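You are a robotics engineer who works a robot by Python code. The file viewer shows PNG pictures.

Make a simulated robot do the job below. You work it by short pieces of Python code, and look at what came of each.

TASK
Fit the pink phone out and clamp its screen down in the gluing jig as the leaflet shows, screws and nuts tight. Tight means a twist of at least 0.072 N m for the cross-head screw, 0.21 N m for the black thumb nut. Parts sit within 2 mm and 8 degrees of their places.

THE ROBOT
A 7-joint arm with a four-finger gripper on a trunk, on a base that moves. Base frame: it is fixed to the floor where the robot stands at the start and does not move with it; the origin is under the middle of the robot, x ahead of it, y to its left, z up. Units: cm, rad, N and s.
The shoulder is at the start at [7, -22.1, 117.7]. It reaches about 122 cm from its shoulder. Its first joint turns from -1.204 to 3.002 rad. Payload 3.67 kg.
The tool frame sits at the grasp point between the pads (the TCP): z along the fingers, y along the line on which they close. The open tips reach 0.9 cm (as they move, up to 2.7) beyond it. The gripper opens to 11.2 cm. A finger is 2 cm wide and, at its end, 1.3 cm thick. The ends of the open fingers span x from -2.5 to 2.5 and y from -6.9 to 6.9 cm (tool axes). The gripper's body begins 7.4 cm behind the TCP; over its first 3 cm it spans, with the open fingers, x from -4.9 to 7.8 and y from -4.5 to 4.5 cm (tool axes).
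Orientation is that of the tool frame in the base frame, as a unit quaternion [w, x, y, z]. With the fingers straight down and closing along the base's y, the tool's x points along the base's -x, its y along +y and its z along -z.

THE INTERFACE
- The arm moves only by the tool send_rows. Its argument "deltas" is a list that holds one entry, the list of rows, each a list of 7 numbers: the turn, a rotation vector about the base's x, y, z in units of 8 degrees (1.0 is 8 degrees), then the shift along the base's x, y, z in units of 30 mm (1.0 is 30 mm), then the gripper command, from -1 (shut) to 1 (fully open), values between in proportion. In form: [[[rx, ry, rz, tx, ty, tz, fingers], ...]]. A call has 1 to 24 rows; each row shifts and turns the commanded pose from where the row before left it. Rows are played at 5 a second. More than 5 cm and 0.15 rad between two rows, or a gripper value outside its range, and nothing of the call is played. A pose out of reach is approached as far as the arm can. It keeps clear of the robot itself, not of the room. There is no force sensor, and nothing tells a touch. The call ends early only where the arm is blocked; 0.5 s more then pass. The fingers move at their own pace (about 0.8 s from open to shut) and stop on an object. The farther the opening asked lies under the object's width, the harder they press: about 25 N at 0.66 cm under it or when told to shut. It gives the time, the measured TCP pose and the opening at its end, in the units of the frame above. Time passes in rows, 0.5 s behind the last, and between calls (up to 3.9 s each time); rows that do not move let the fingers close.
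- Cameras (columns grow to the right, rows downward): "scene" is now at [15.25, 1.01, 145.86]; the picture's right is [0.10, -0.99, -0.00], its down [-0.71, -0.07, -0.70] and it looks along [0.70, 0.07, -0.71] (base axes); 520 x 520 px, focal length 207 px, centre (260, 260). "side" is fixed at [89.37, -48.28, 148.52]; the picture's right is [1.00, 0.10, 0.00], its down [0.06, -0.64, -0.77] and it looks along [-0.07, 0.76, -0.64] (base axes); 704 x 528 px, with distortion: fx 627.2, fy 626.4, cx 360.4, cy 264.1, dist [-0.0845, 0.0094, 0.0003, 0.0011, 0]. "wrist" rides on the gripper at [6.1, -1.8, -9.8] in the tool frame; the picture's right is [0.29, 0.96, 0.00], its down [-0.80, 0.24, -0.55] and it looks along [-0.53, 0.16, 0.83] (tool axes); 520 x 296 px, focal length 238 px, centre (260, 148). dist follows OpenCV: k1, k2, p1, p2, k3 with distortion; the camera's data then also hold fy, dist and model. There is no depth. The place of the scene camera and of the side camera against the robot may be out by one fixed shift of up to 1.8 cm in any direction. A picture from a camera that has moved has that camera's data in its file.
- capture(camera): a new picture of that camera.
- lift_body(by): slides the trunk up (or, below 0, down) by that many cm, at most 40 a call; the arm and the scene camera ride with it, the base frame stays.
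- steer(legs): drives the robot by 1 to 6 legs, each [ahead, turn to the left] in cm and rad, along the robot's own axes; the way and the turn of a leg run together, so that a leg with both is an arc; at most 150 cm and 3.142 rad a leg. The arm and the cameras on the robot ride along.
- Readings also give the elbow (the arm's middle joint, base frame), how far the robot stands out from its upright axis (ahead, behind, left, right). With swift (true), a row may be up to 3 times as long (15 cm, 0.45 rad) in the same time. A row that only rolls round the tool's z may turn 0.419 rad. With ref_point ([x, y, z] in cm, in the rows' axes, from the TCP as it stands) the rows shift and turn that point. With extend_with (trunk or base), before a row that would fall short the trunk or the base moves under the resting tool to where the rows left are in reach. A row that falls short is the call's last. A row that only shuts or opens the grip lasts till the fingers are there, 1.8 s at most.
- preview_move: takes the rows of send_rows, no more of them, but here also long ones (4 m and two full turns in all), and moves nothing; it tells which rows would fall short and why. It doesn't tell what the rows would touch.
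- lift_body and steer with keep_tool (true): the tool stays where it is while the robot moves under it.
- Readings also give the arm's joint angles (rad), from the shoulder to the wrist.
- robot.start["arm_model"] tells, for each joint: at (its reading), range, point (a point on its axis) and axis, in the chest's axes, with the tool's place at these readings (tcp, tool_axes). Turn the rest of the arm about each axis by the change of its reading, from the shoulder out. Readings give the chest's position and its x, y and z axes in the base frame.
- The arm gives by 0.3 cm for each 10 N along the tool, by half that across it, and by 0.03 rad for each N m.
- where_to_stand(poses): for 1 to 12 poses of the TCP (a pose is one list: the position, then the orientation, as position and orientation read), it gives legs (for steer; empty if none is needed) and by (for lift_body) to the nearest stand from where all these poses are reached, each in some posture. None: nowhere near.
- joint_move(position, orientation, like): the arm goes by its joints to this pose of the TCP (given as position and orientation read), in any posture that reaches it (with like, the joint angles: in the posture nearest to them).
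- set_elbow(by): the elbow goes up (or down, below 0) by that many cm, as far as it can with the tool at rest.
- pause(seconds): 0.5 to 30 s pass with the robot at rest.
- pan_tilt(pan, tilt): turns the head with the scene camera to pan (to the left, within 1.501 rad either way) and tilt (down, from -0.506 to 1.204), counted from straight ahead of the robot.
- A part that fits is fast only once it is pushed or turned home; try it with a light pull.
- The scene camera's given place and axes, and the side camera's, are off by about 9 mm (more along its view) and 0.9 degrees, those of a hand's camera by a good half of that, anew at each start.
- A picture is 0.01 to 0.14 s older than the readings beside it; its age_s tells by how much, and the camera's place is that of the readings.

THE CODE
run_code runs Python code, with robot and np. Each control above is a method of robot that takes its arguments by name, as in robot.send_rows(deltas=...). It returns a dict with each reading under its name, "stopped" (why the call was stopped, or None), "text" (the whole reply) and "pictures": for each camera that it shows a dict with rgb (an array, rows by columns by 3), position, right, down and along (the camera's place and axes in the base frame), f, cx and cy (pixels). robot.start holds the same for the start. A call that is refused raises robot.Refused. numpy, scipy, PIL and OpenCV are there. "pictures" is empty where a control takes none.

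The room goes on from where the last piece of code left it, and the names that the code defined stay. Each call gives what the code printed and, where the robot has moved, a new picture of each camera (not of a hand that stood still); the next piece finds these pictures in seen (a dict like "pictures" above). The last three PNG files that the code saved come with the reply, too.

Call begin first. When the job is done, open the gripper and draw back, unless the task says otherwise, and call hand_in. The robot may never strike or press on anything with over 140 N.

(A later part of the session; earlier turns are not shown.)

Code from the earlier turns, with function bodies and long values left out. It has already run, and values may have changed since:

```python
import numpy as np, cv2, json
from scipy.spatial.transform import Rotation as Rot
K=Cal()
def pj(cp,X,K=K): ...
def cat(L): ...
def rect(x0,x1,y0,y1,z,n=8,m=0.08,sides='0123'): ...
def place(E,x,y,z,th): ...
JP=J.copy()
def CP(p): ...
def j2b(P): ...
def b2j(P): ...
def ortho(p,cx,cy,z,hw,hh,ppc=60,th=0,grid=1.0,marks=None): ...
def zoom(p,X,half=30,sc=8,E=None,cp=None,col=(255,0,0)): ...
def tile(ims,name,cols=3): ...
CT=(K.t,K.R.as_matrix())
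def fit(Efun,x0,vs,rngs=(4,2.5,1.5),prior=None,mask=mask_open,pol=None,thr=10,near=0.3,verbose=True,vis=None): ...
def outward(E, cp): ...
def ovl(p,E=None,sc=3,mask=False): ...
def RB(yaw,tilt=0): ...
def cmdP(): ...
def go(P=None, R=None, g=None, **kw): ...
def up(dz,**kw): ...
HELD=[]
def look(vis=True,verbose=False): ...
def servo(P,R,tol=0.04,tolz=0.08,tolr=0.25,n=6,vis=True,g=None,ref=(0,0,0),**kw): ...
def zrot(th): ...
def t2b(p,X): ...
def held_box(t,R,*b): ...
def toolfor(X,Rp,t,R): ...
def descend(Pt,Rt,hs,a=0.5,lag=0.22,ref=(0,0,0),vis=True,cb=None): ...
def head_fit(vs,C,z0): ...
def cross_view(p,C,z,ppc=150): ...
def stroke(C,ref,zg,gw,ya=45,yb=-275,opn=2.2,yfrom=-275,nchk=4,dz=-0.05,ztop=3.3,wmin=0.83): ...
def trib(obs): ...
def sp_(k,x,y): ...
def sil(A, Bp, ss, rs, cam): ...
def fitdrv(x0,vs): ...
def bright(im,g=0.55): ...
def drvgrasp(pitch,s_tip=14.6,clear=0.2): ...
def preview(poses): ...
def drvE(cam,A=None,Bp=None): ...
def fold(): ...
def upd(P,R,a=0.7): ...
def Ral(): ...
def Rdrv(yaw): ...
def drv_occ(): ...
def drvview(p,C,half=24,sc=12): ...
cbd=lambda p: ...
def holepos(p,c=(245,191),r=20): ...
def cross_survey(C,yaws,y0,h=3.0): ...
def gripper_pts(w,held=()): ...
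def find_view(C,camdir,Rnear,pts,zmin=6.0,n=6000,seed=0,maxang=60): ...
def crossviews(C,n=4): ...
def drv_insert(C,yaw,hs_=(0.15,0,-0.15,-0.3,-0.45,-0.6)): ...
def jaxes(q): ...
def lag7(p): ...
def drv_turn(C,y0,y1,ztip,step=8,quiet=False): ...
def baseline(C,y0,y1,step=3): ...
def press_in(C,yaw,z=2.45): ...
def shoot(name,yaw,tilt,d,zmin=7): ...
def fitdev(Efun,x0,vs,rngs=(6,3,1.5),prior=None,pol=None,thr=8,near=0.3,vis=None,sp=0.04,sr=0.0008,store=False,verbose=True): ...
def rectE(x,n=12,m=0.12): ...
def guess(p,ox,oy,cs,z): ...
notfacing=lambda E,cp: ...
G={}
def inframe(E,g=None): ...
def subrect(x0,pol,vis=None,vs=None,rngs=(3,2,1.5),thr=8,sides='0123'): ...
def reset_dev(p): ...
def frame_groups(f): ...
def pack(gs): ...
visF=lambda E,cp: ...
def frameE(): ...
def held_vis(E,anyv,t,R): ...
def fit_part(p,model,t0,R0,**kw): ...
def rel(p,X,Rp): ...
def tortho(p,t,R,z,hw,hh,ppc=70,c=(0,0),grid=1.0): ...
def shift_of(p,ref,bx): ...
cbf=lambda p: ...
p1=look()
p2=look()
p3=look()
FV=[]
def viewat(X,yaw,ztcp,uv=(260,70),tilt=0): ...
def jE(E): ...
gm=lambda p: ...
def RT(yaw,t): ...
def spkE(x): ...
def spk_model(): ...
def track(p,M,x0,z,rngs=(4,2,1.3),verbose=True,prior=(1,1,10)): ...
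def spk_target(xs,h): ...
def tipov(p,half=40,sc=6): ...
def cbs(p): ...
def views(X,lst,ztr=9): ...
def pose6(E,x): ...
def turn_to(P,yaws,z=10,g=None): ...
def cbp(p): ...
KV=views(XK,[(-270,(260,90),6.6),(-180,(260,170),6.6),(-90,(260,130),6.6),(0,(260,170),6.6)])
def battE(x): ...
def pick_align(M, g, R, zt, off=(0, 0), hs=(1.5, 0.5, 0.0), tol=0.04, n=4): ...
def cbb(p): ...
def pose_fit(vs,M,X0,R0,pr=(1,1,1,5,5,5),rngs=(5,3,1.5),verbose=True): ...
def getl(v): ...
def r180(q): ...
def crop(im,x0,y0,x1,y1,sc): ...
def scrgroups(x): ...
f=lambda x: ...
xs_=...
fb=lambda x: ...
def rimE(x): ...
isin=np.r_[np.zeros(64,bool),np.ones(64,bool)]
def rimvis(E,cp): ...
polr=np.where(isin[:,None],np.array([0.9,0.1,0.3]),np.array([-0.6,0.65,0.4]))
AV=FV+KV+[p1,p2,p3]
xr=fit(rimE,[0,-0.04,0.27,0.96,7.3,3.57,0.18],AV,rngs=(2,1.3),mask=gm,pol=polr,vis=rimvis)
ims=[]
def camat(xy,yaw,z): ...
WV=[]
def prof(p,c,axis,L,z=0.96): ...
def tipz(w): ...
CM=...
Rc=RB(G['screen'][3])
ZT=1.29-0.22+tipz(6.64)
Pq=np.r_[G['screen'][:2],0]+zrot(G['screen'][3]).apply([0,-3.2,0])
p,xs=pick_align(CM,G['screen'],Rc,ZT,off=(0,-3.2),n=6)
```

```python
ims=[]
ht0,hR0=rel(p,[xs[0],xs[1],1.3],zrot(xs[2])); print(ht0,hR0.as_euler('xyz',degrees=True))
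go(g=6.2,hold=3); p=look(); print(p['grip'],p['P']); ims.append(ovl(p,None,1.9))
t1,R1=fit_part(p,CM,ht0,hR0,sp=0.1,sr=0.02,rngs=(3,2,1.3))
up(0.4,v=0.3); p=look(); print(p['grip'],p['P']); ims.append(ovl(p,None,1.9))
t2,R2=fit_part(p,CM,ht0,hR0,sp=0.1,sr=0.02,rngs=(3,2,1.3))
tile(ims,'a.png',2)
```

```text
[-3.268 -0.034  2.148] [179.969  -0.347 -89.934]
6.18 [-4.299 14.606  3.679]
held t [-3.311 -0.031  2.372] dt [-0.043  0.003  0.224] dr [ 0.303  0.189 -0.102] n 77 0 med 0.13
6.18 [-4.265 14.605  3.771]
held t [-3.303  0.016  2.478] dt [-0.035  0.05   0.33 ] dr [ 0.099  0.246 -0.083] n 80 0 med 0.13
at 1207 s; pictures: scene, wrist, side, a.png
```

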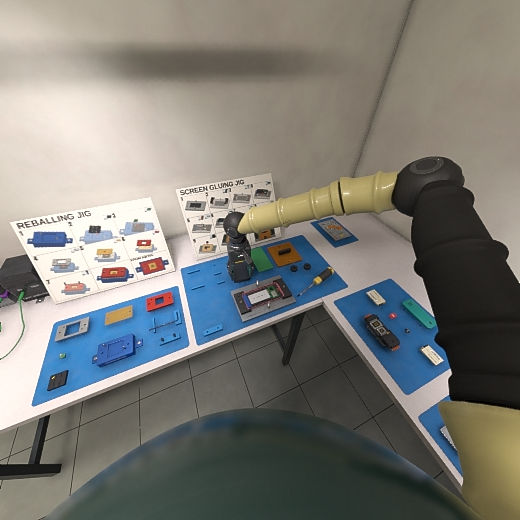

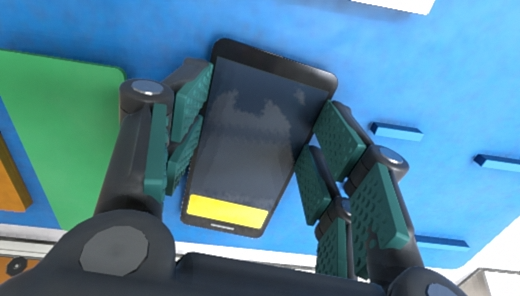

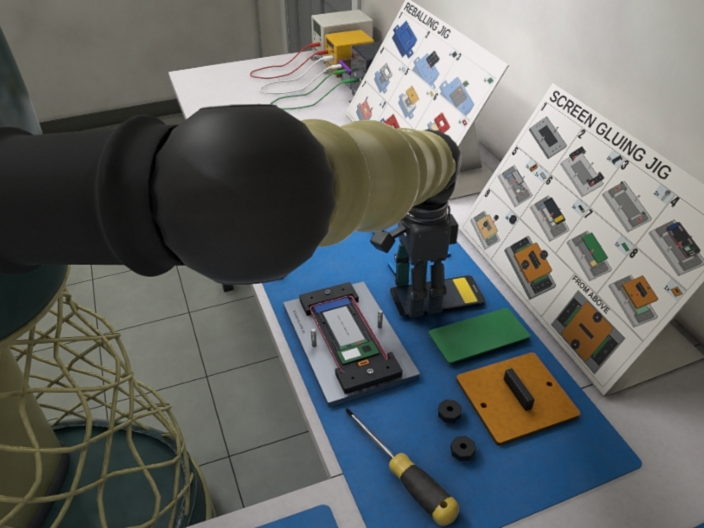

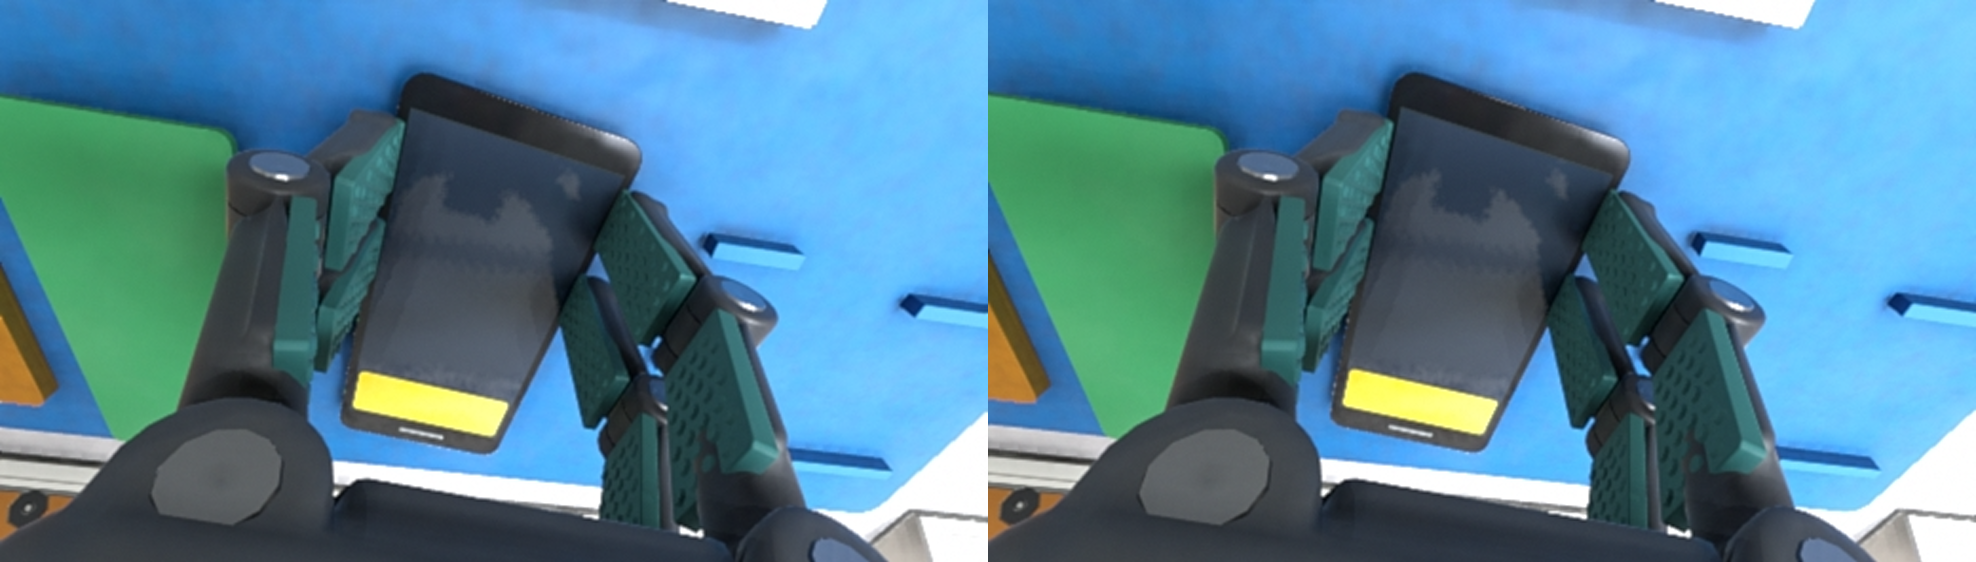

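```python
def tipz(w): return 2.64-(6.04-np.sqrt(6.04**2-(w/2-1.3)**2))
up(0.4,v=0.4); go(g=7.3,hold=3)
p=look(); xs=track(p,CM,xs,1.29); G['screen'][[0,1,3]]=xs; Rc=RB(xs[2])
ZT=1.3-0.3+tipz(6.64); print(ZT)
p,xs=pick_align(CM,G['screen'],Rc,ZT,off=(0,-3.2),hs=(0.5,0),n=7)
X,R,r=pose_fit([p],CM,[xs[0],xs[1],1.29],zrot(xs[2]),rngs=(2,1.3)); ht0,hR0=rel(p,X,R); print(ht0,hR0.as_euler('xyz',degrees=True))
tile([ovl(p,place(CM[0],xs[0],xs[1],1.29,xs[2])[0],3)],'a.png',1)
```

```text
fit [-3.746 17.88  -8.455] n [99] med px 0.12
3.292205196582428
h 0.5 1 True e [ 0.043 -0.068  0.01 ] er [0.132 0.159 0.202] xs [-3.758 17.926 -8.643] n 4
h 0 6 False e [-0.049  0.101 -0.014] er [-0.202 -0.322 -0.081] xs [-3.747 17.864 -8.45 ] n 3
fit [-3.748 17.873  1.309 -0.434  0.052 -0.024] n [88] med px 0.14
[-3.122 -0.044  1.961] [179.716  -0.336 -90.057]
at 1213 s; pictures: scene, wrist, side, a.png
```

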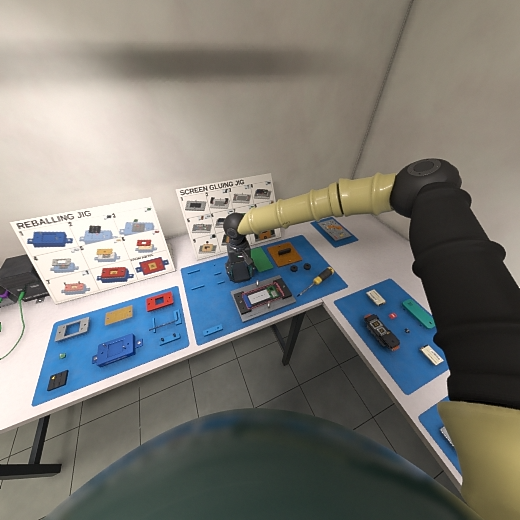

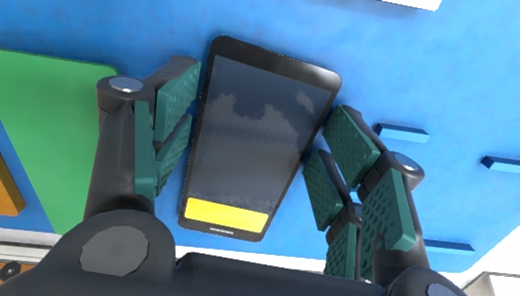

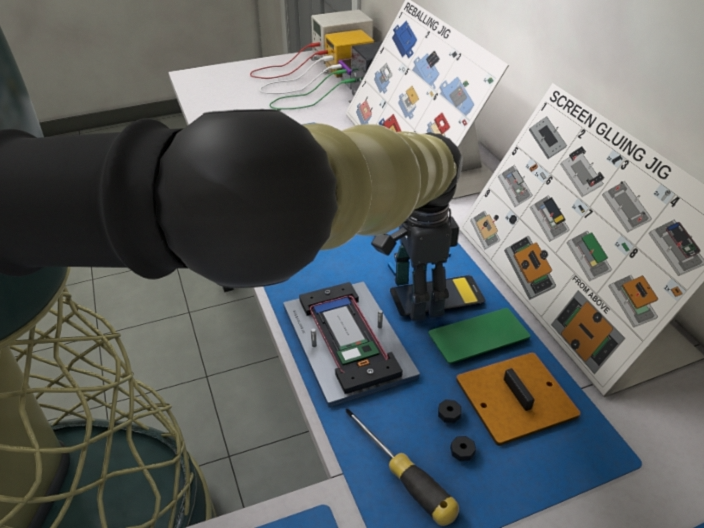

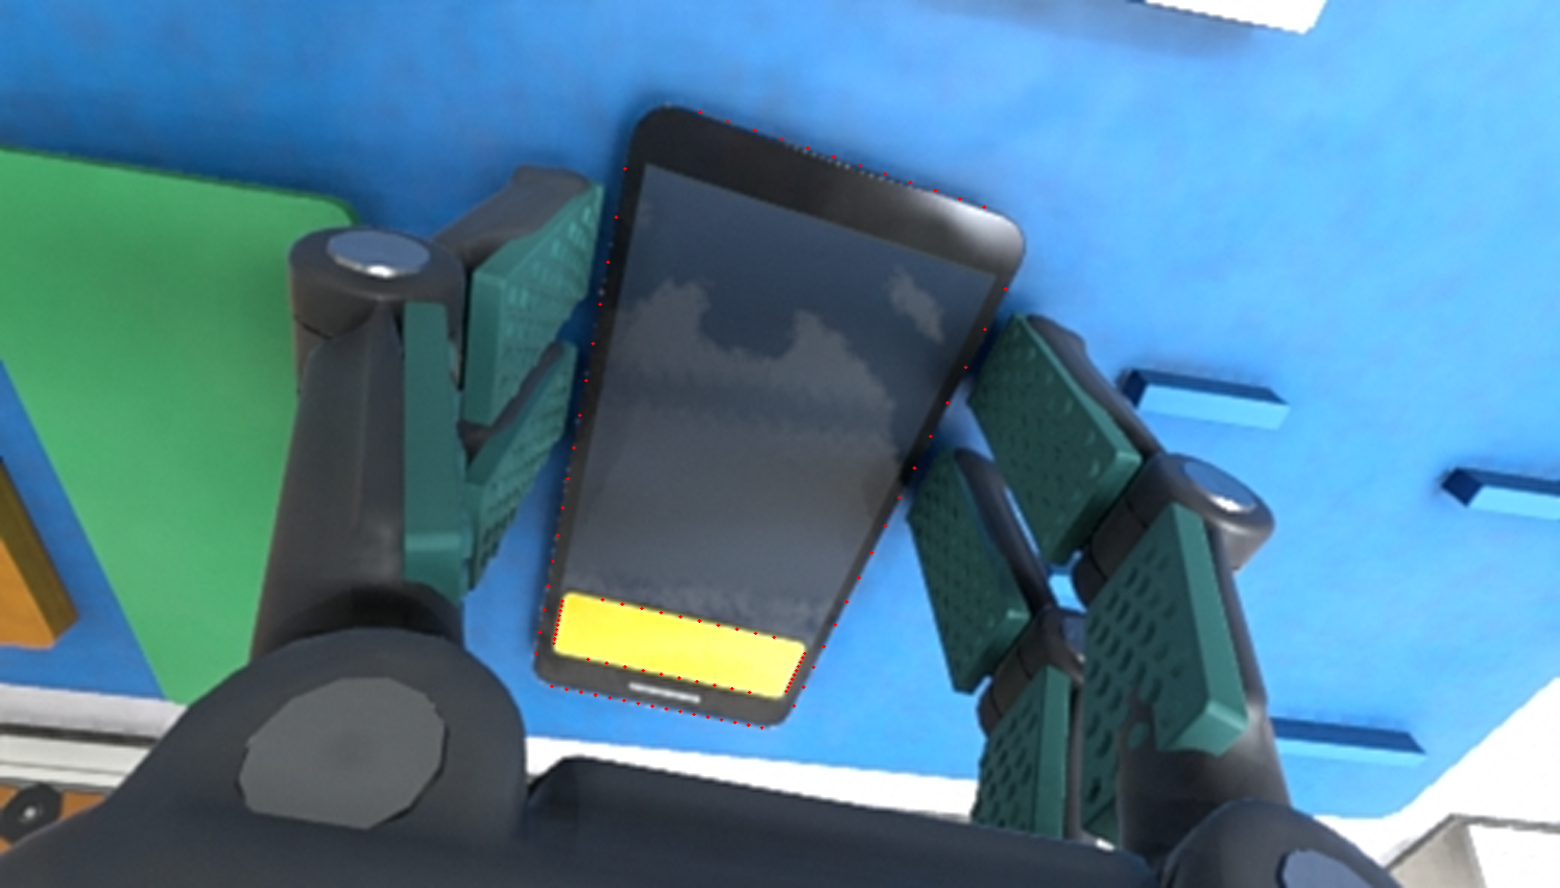

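```python
ims=[]
go(g=6.25,hold=3); p=look(); print(p['grip'],p['P']); ims.append(ovl(p,None,1.9))
t1,R1=fit_part(p,CM,ht0,hR0,sp=0.1,sr=0.02,rngs=(3,2,1.3))
if p['grip']>6.5:
    up(0.4,v=0.3); p=look(); print(p['grip'],p['P']); ims.append(ovl(p,None,1.9))
    t2,R2=fit_part(p,CM,ht0,hR0,sp=0.1,sr=0.02,rngs=(3,2,1.3))
tile(ims,'a.png',2)
```

```text
6.76 [-4.221 14.822  3.256]
held t [-3.099 -0.024  1.935] dt [ 0.023  0.02  -0.026] dr [-0.466  0.026  0.04 ] n 81 0 med 0.12
6.76 [-4.221 14.773  3.713]
held t [-3.112 -0.025  1.939] dt [ 0.01   0.019 -0.022] dr [-0.578  0.105  0.049] n 80 0 med 0.10
at 1215 s; pictures: scene, wrist, side, a.png
```

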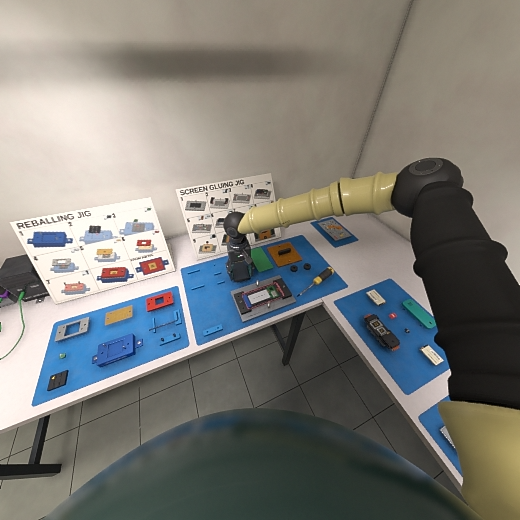

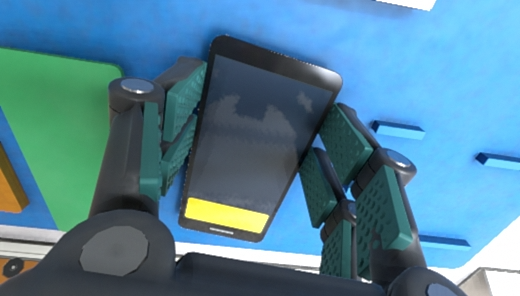

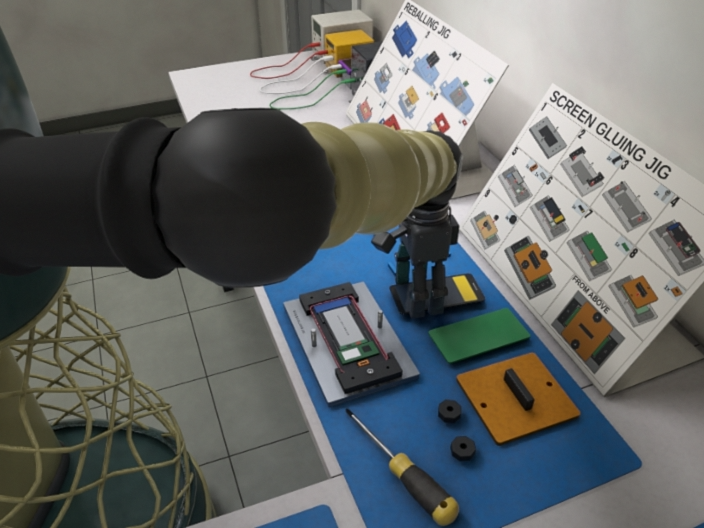

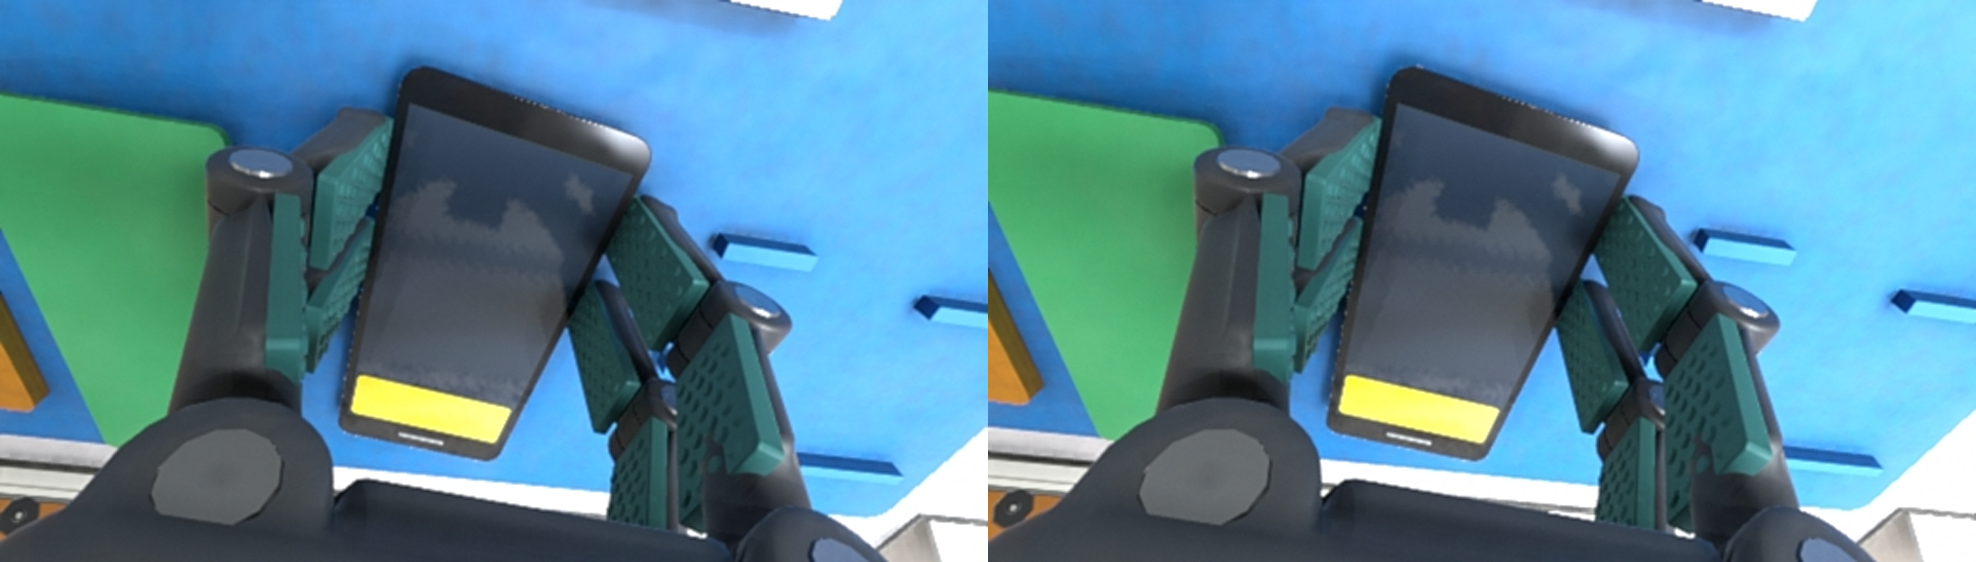

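```python
print(R2.as_euler('xyz',degrees=True),(R2*Rot.from_euler('xyz',[180,0,-90],degrees=True).inv()).as_rotvec(degrees=True))
RN=Rot.from_euler('xyz',[180,0,-90],degrees=True)
rv=(R2*RN.inv()).as_rotvec(); hR=Rot.from_rotvec([0.6*rv[0],rv[1],0])*RN; ht=np.array([t2[0],0,t2[2]]); pref=p
HELD[:]=[held_box(ht,hR,-3.4,3.4,-7.2,7.2,-0.22,0.03)]
FTH2=JP[3]+0.3; tl=2.0
Rs=zrot(FTH2)*Rot.from_euler('y',tl,degrees=True)*zrot(-90); print(Rs.apply([0,7.12,0]))
XC2=j2b([0.0,-0.047,1.268]); Pt,Rt=toolfor(XC2,Rs,ht,hR); print(Pt,b2j(Pt),(Rt*RB(-90).inv()).as_rotvec(degrees=True))
go(np.r_[cmdP()[:2],10],v=1.0); go(np.r_[Pt[:2],10],Rt,v=1.2,w=0.07); p=look(); upd(p['P'],p['R'])
t3,R3=fit_part(p,CM,t2,R2,sp=0.1,sr=0.02,rngs=(2,1.3))
p=servo(Pt+[0,0,3.6],Rt,tol=0.08,n=4,ref=ht,v=1.0)
tile([ovl(p,p['used'],3)],'a.png',1)
```

```text
[179.611  -0.913 -90.008] [-0.913  0.389 -0.011]
[ 7.116  0.002 -0.248]
[-3.456  1.151  4.781] [-3.057 -0.045  3.293] [-0.548  1.611  0.028]
held t [-3.1   -0.023  1.933] dt [ 0.013  0.002 -0.006] dr [ 0.083 -0.069  0.018] n 85 0 med 0.13
servo 1 OK P [-3.379  1.135  8.439] e [ 0.073 -0.01   0.051] er [0.125 0.131 0.024] n 58 grip 6.76
at 1223 s; pictures: scene, wrist, side, a.png
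```

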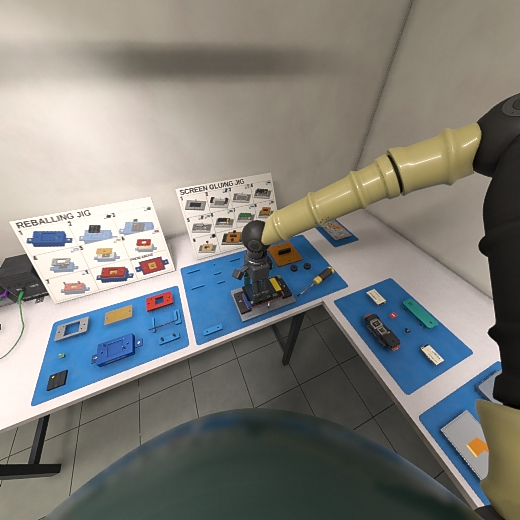

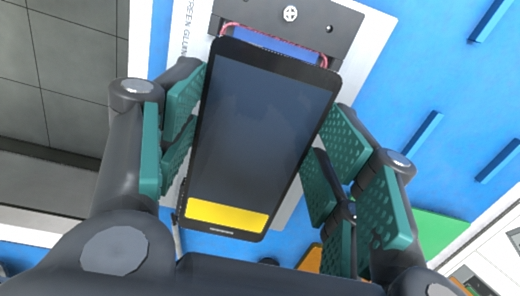

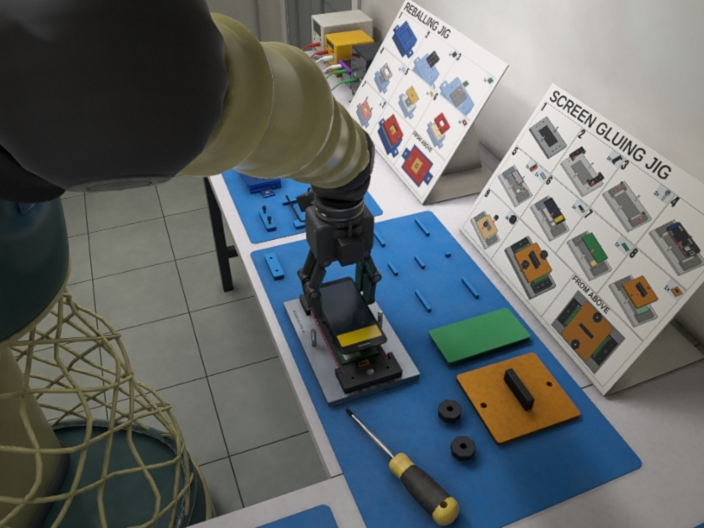

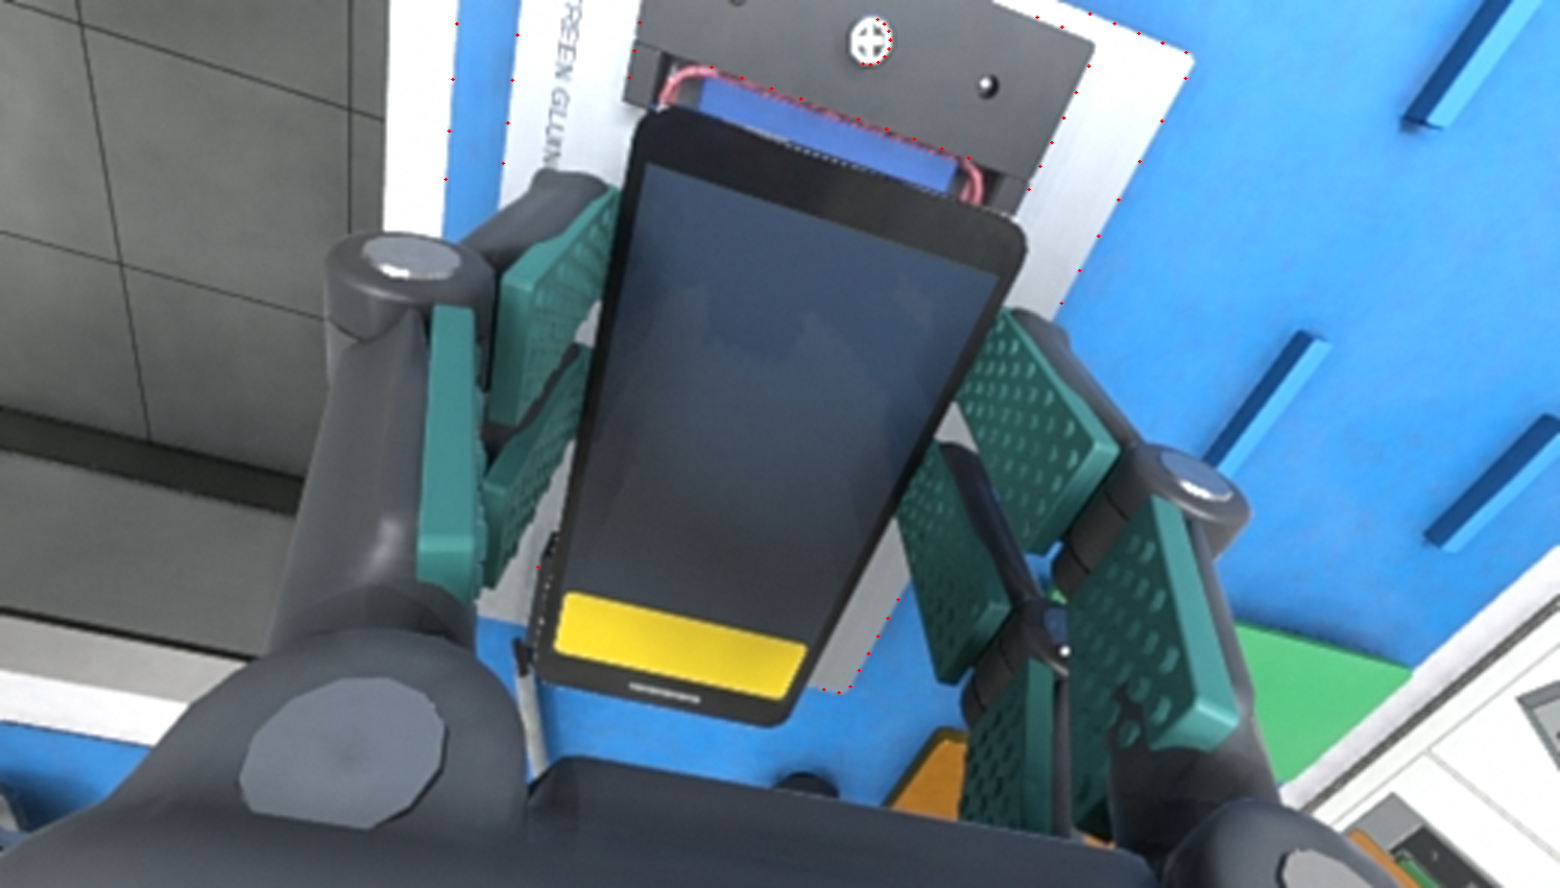

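```python
ims=[]
def cbc(p):
    t,R=fit_part(p,CM,t3,R3,sp=0.1,sr=0.02,rngs=(2,1.3),verbose=False)
    far=b2j(t2b(p,ht+hR.apply([0,7.12,-0.2]))); near=b2j(t2b(p,ht+hR.apply([0,-7.12,-0.2])))
    print('    far',far,'near',near,'yellow shift',shift_of(p,pref,(180,192,275,240)))
    ims.append(ovl(p,None,1.9))
p=descend(Pt,Rt,[2.4,1.4],ref=ht,a=0.7,lag=0.2)
p=servo(Pt+[0,0,0.55],Rt,tol=0.03,tolz=0.06,tolr=0.2,n=8,ref=ht,v=0.6); cbc(p)
p=servo(Pt+[0,0,0.26],Rt,tol=0.025,tolz=0.05,tolr=0.17,n=8,ref=ht,v=0.5); cbc(p)
def scr_z(p): return [bright(zoom(p,ht+hR.apply(c),24,10,None,CT)) for c in ([-2.9,-6.7,0],[2.9,-6.7,0],[-2.9,6.7,0],[2.9,6.7,0])]
tile(ims,'a.png',2); tile(scr_z(p),'b.png',4)
```

```text
h 2.40 e [ 0.1   -0.091 -0.09 ] er [0.087 0.126 0.044] n 59 g 6.76
h 1.40 e [ 0.068  0.024 -0.126] er [0.079 0.134 0.005] n 86 g 6.76
servo 4 OK P [-3.473  1.171  5.375] e [-0.011  0.012  0.054] er [-0.138 -0.171 -0.066] n 72 grip 6.76
    far [ 7.099 -0.007  1.444] near [-7.134 -0.064  1.899] yellow shift (array([0., 0.]), 0.85)
servo 7 no P [-3.396  1.072  5.021] e [ 0.057 -0.067 -0.026] er [0.327 0.102 0.007] n 60 grip 6.76
    far [ 7.165 -0.073  1.042] near [-7.065 -0.152  1.564] yellow shift (array([-0.25,  0.  ]), 0.86)
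at 1231 s; pictures: scene, wrist, side, a.png, b.png
```

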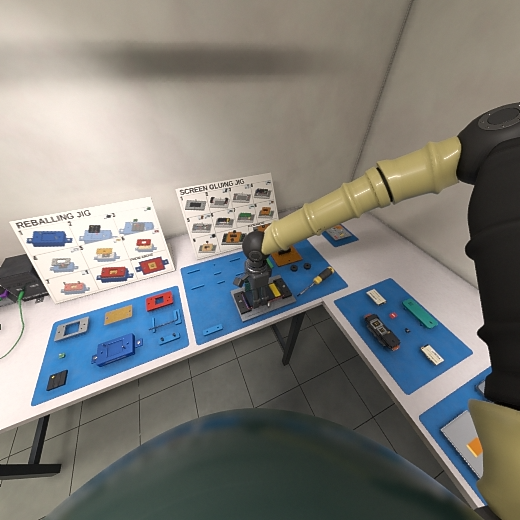

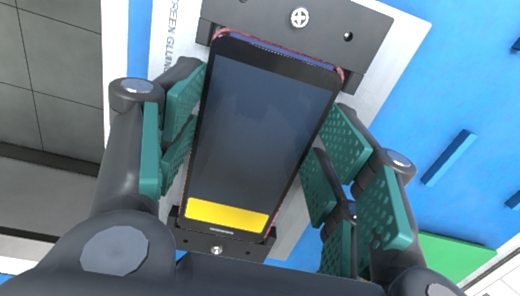

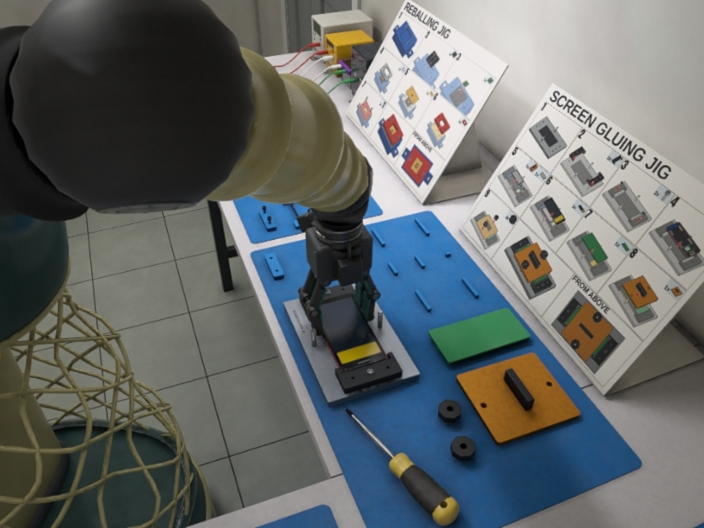

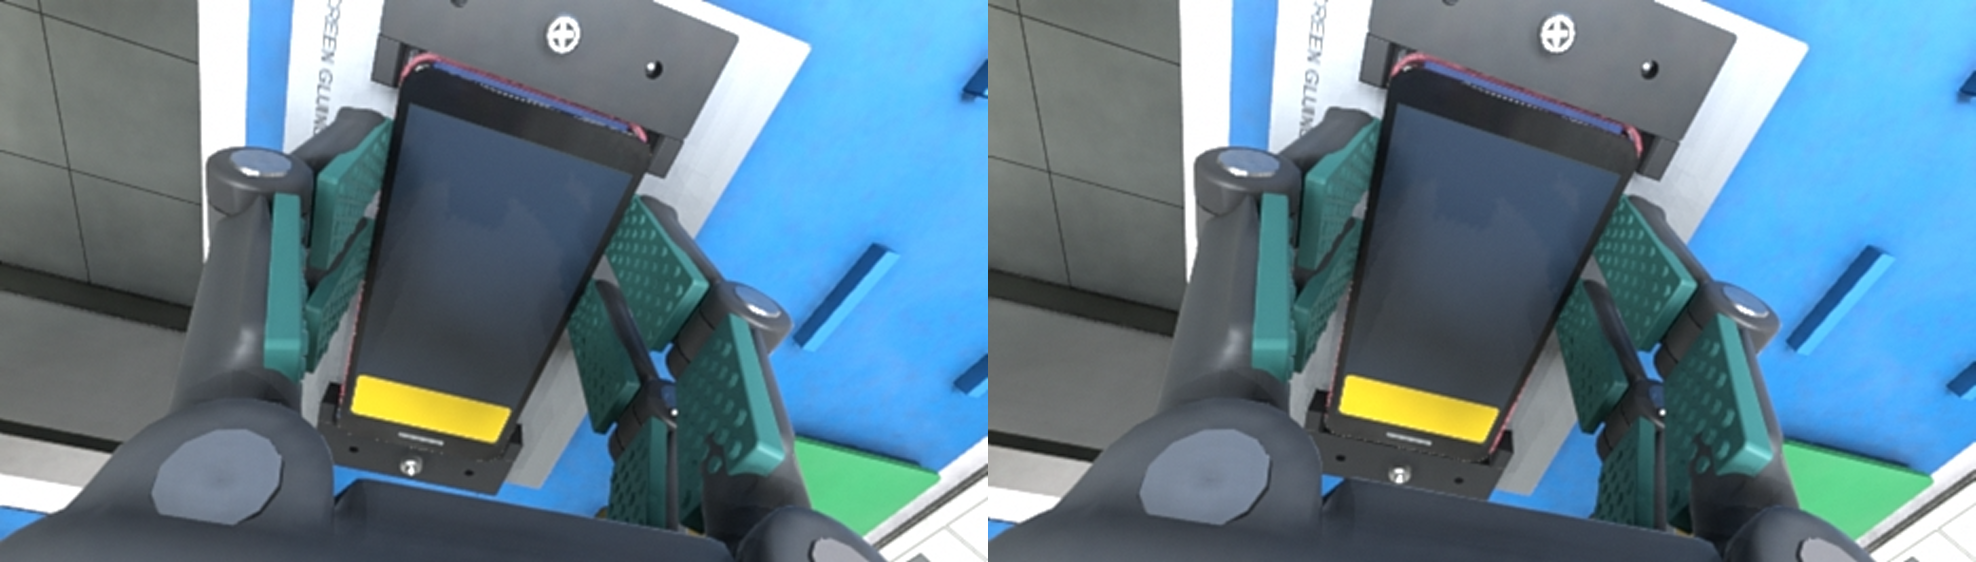

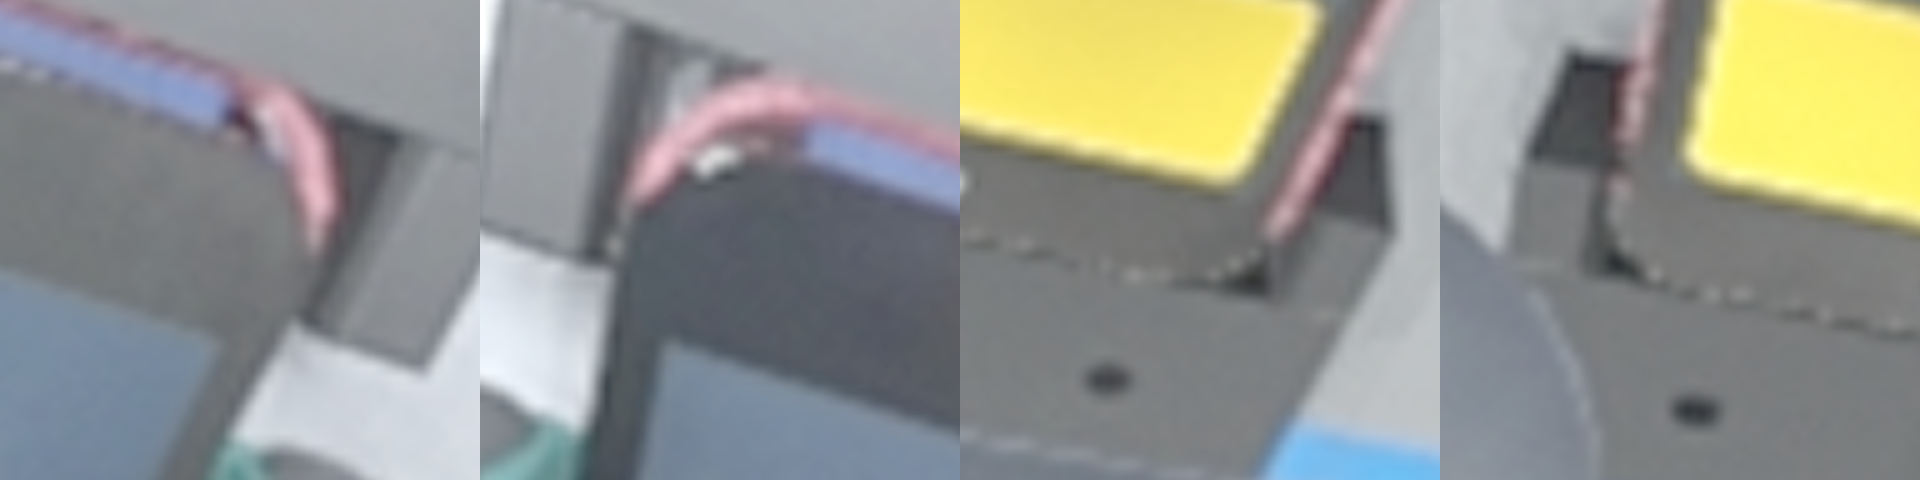

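```python
ims=[]
Pt1=Pt+zrot(FTH2).apply([-0.1,0,0]); FARP=ht+hR.apply([0,6.5,-0.2])
p=servo(Pt1+[0,0,0.24],Rt,tol=0.035,tolz=0.06,tolr=0.3,n=6,ref=FARP,v=0.5); cbc(p)
p=descend(Pt1,Rt,[0.16,0.09,0.02,-0.05],ref=FARP,cb=cbc,a=0.5,lag=0.12)
tile([ims[0],ims[-1]],'a.png',2); tile(scr_z(p),'b.png',4)
```

```text
servo 4 OK P [-3.555  1.137  4.981] e [ 0.013 -0.006  0.008] er [ 0.08  -0.287  0.023] n 51 grip 6.76
    far [ 7.021 -0.016  1.071] near [-7.212 -0.097  1.496] yellow shift (array([0., 0.]), 0.85)
h 0.16 e [-0.012  0.042  0.044] er [ 0.089 -0.288  0.031] n 52 g 6.76
    far [6.997 0.032 1.027] near [-7.237 -0.051  1.452] yellow shift (array([0., 0.]), 0.84)
h 0.09 e [ 0.075 -0.062  0.057] er [ 0.167 -0.321  0.044] n 49 g 6.76
    far [ 7.084 -0.072  0.97 ] near [-7.15  -0.158  1.387] yellow shift (array([0., 0.]), 0.84)
h 0.02 e [-0.023  0.006  0.083] er [ 0.04  -0.299  0.024] n 52 g 6.76
    far [ 6.985 -0.004  0.926] near [-7.248 -0.085  1.349] yellow shift (array([0., 0.]), 0.85)
h -0.05 e [-0.018  0.043  0.123] er [ 0.121 -0.407  0.044] n 50 g 6.76
    far [6.991 0.033 0.897] near [-7.243 -0.054  1.293] yellow shift (array([0., 0.]), 0.86)
lag
at 1236 s; pictures: scene, wrist, side, a.png, b.png
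```

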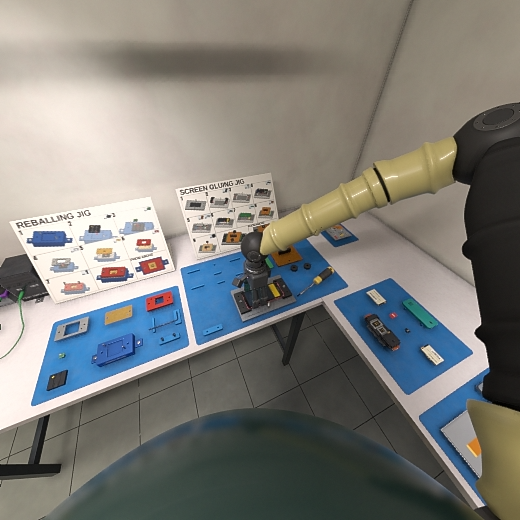

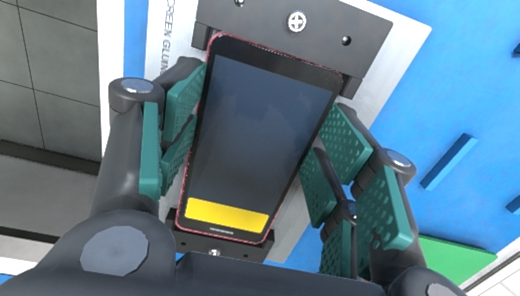

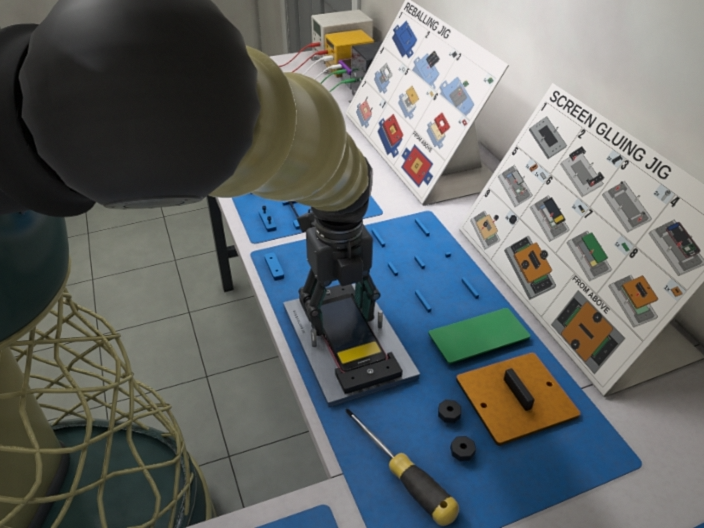

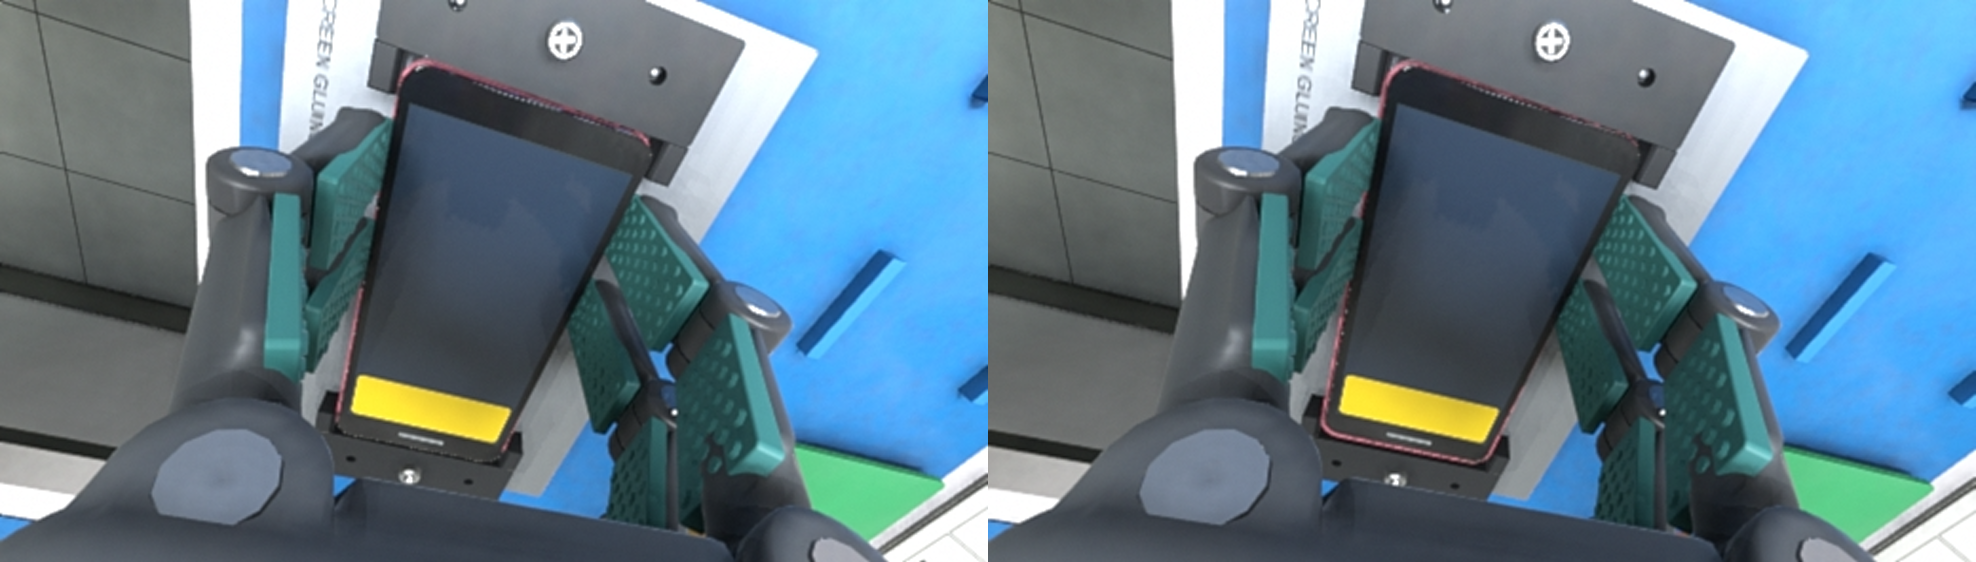

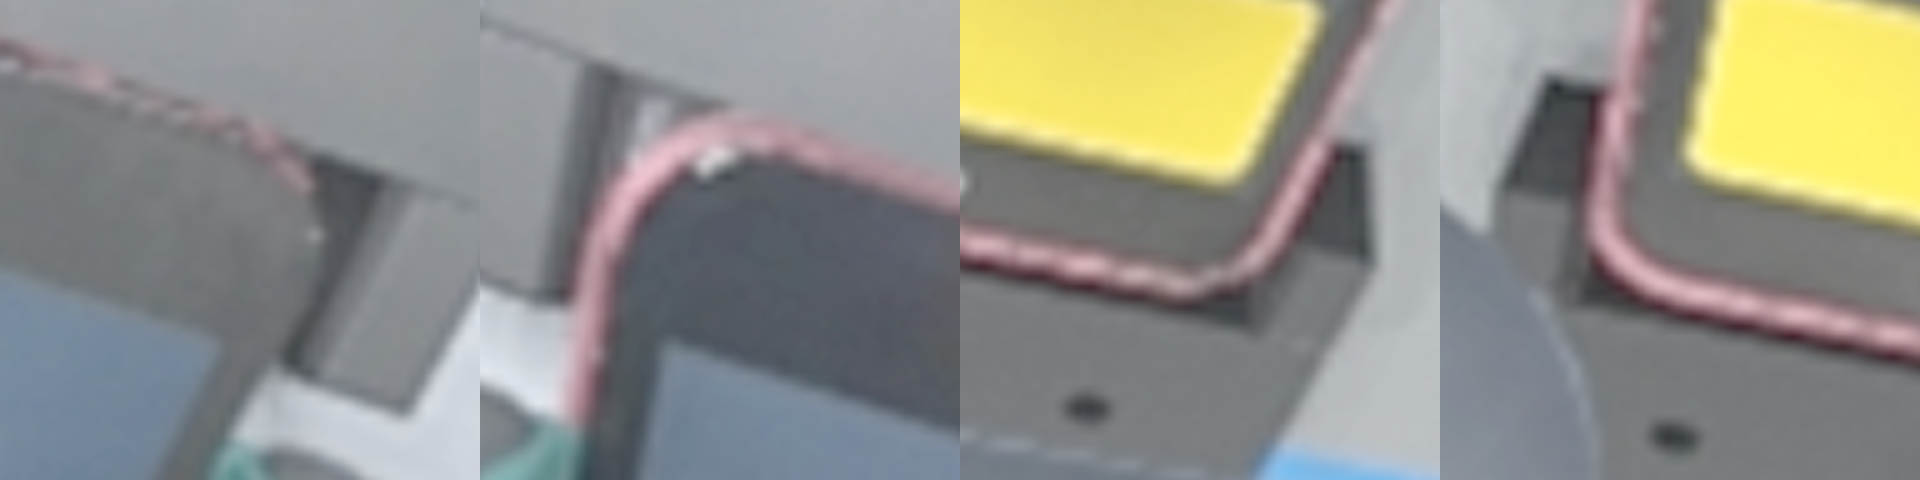

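```python
ims=[]
def scr_pose(tl,dx,dy,zb):
    Rs=zrot(FTH2)*Rot.from_euler('y',tl,degrees=True)*zrot(-90); piv=np.array([0,-0.62,-0.2])
    X=j2b([-0.62+dx,-0.05+dy,zb])-Rs.apply(piv); return toolfor(X,Rs,ht,hR)
for tl_,dx,dy,zb in ((2.7,-0.1,-0.01,1.12),(2.85,-0.04,-0.01,1.12),(2.85,0.02,-0.01,1.12)):
    P,R=scr_pose(tl_,dx,dy,zb); go(P,R,v=0.4); p=look(); print(tl_,dx,'e',t2b(p,ht)-P-R.apply(ht),'er',(p['R']*R.inv()).as_rotvec(degrees=True)); cbc(p)
tile([ims[0],ims[-1]],'a.png',2); tile(scr_z(p),'b.png',4)
```

```text
2.7 -0.1 e [ 0.014  0.066 -0.007] er [ 0.048 -0.555  0.051]
    far [7.029 0.053 0.817] near [-7.2   -0.034  1.35 ] yellow shift (array([0., 0.]), 0.87)
2.85 -0.04 e [0.075 0.07  0.035] er [-0.232 -0.112 -0.051]
    far [7.146 0.043 0.784] near [-7.078 -0.016  1.464] yellow shift (array([0., 0.]), 0.86)
2.85 0.02 e [0.018 0.072 0.037] er [-0.228 -0.111 -0.143]
    far [7.149 0.033 0.786] near [-7.075 -0.003  1.466] yellow shift (array([0., 0.]), 0.86)
at 1237 s; pictures: scene, wrist, side, a.png, b.png
```

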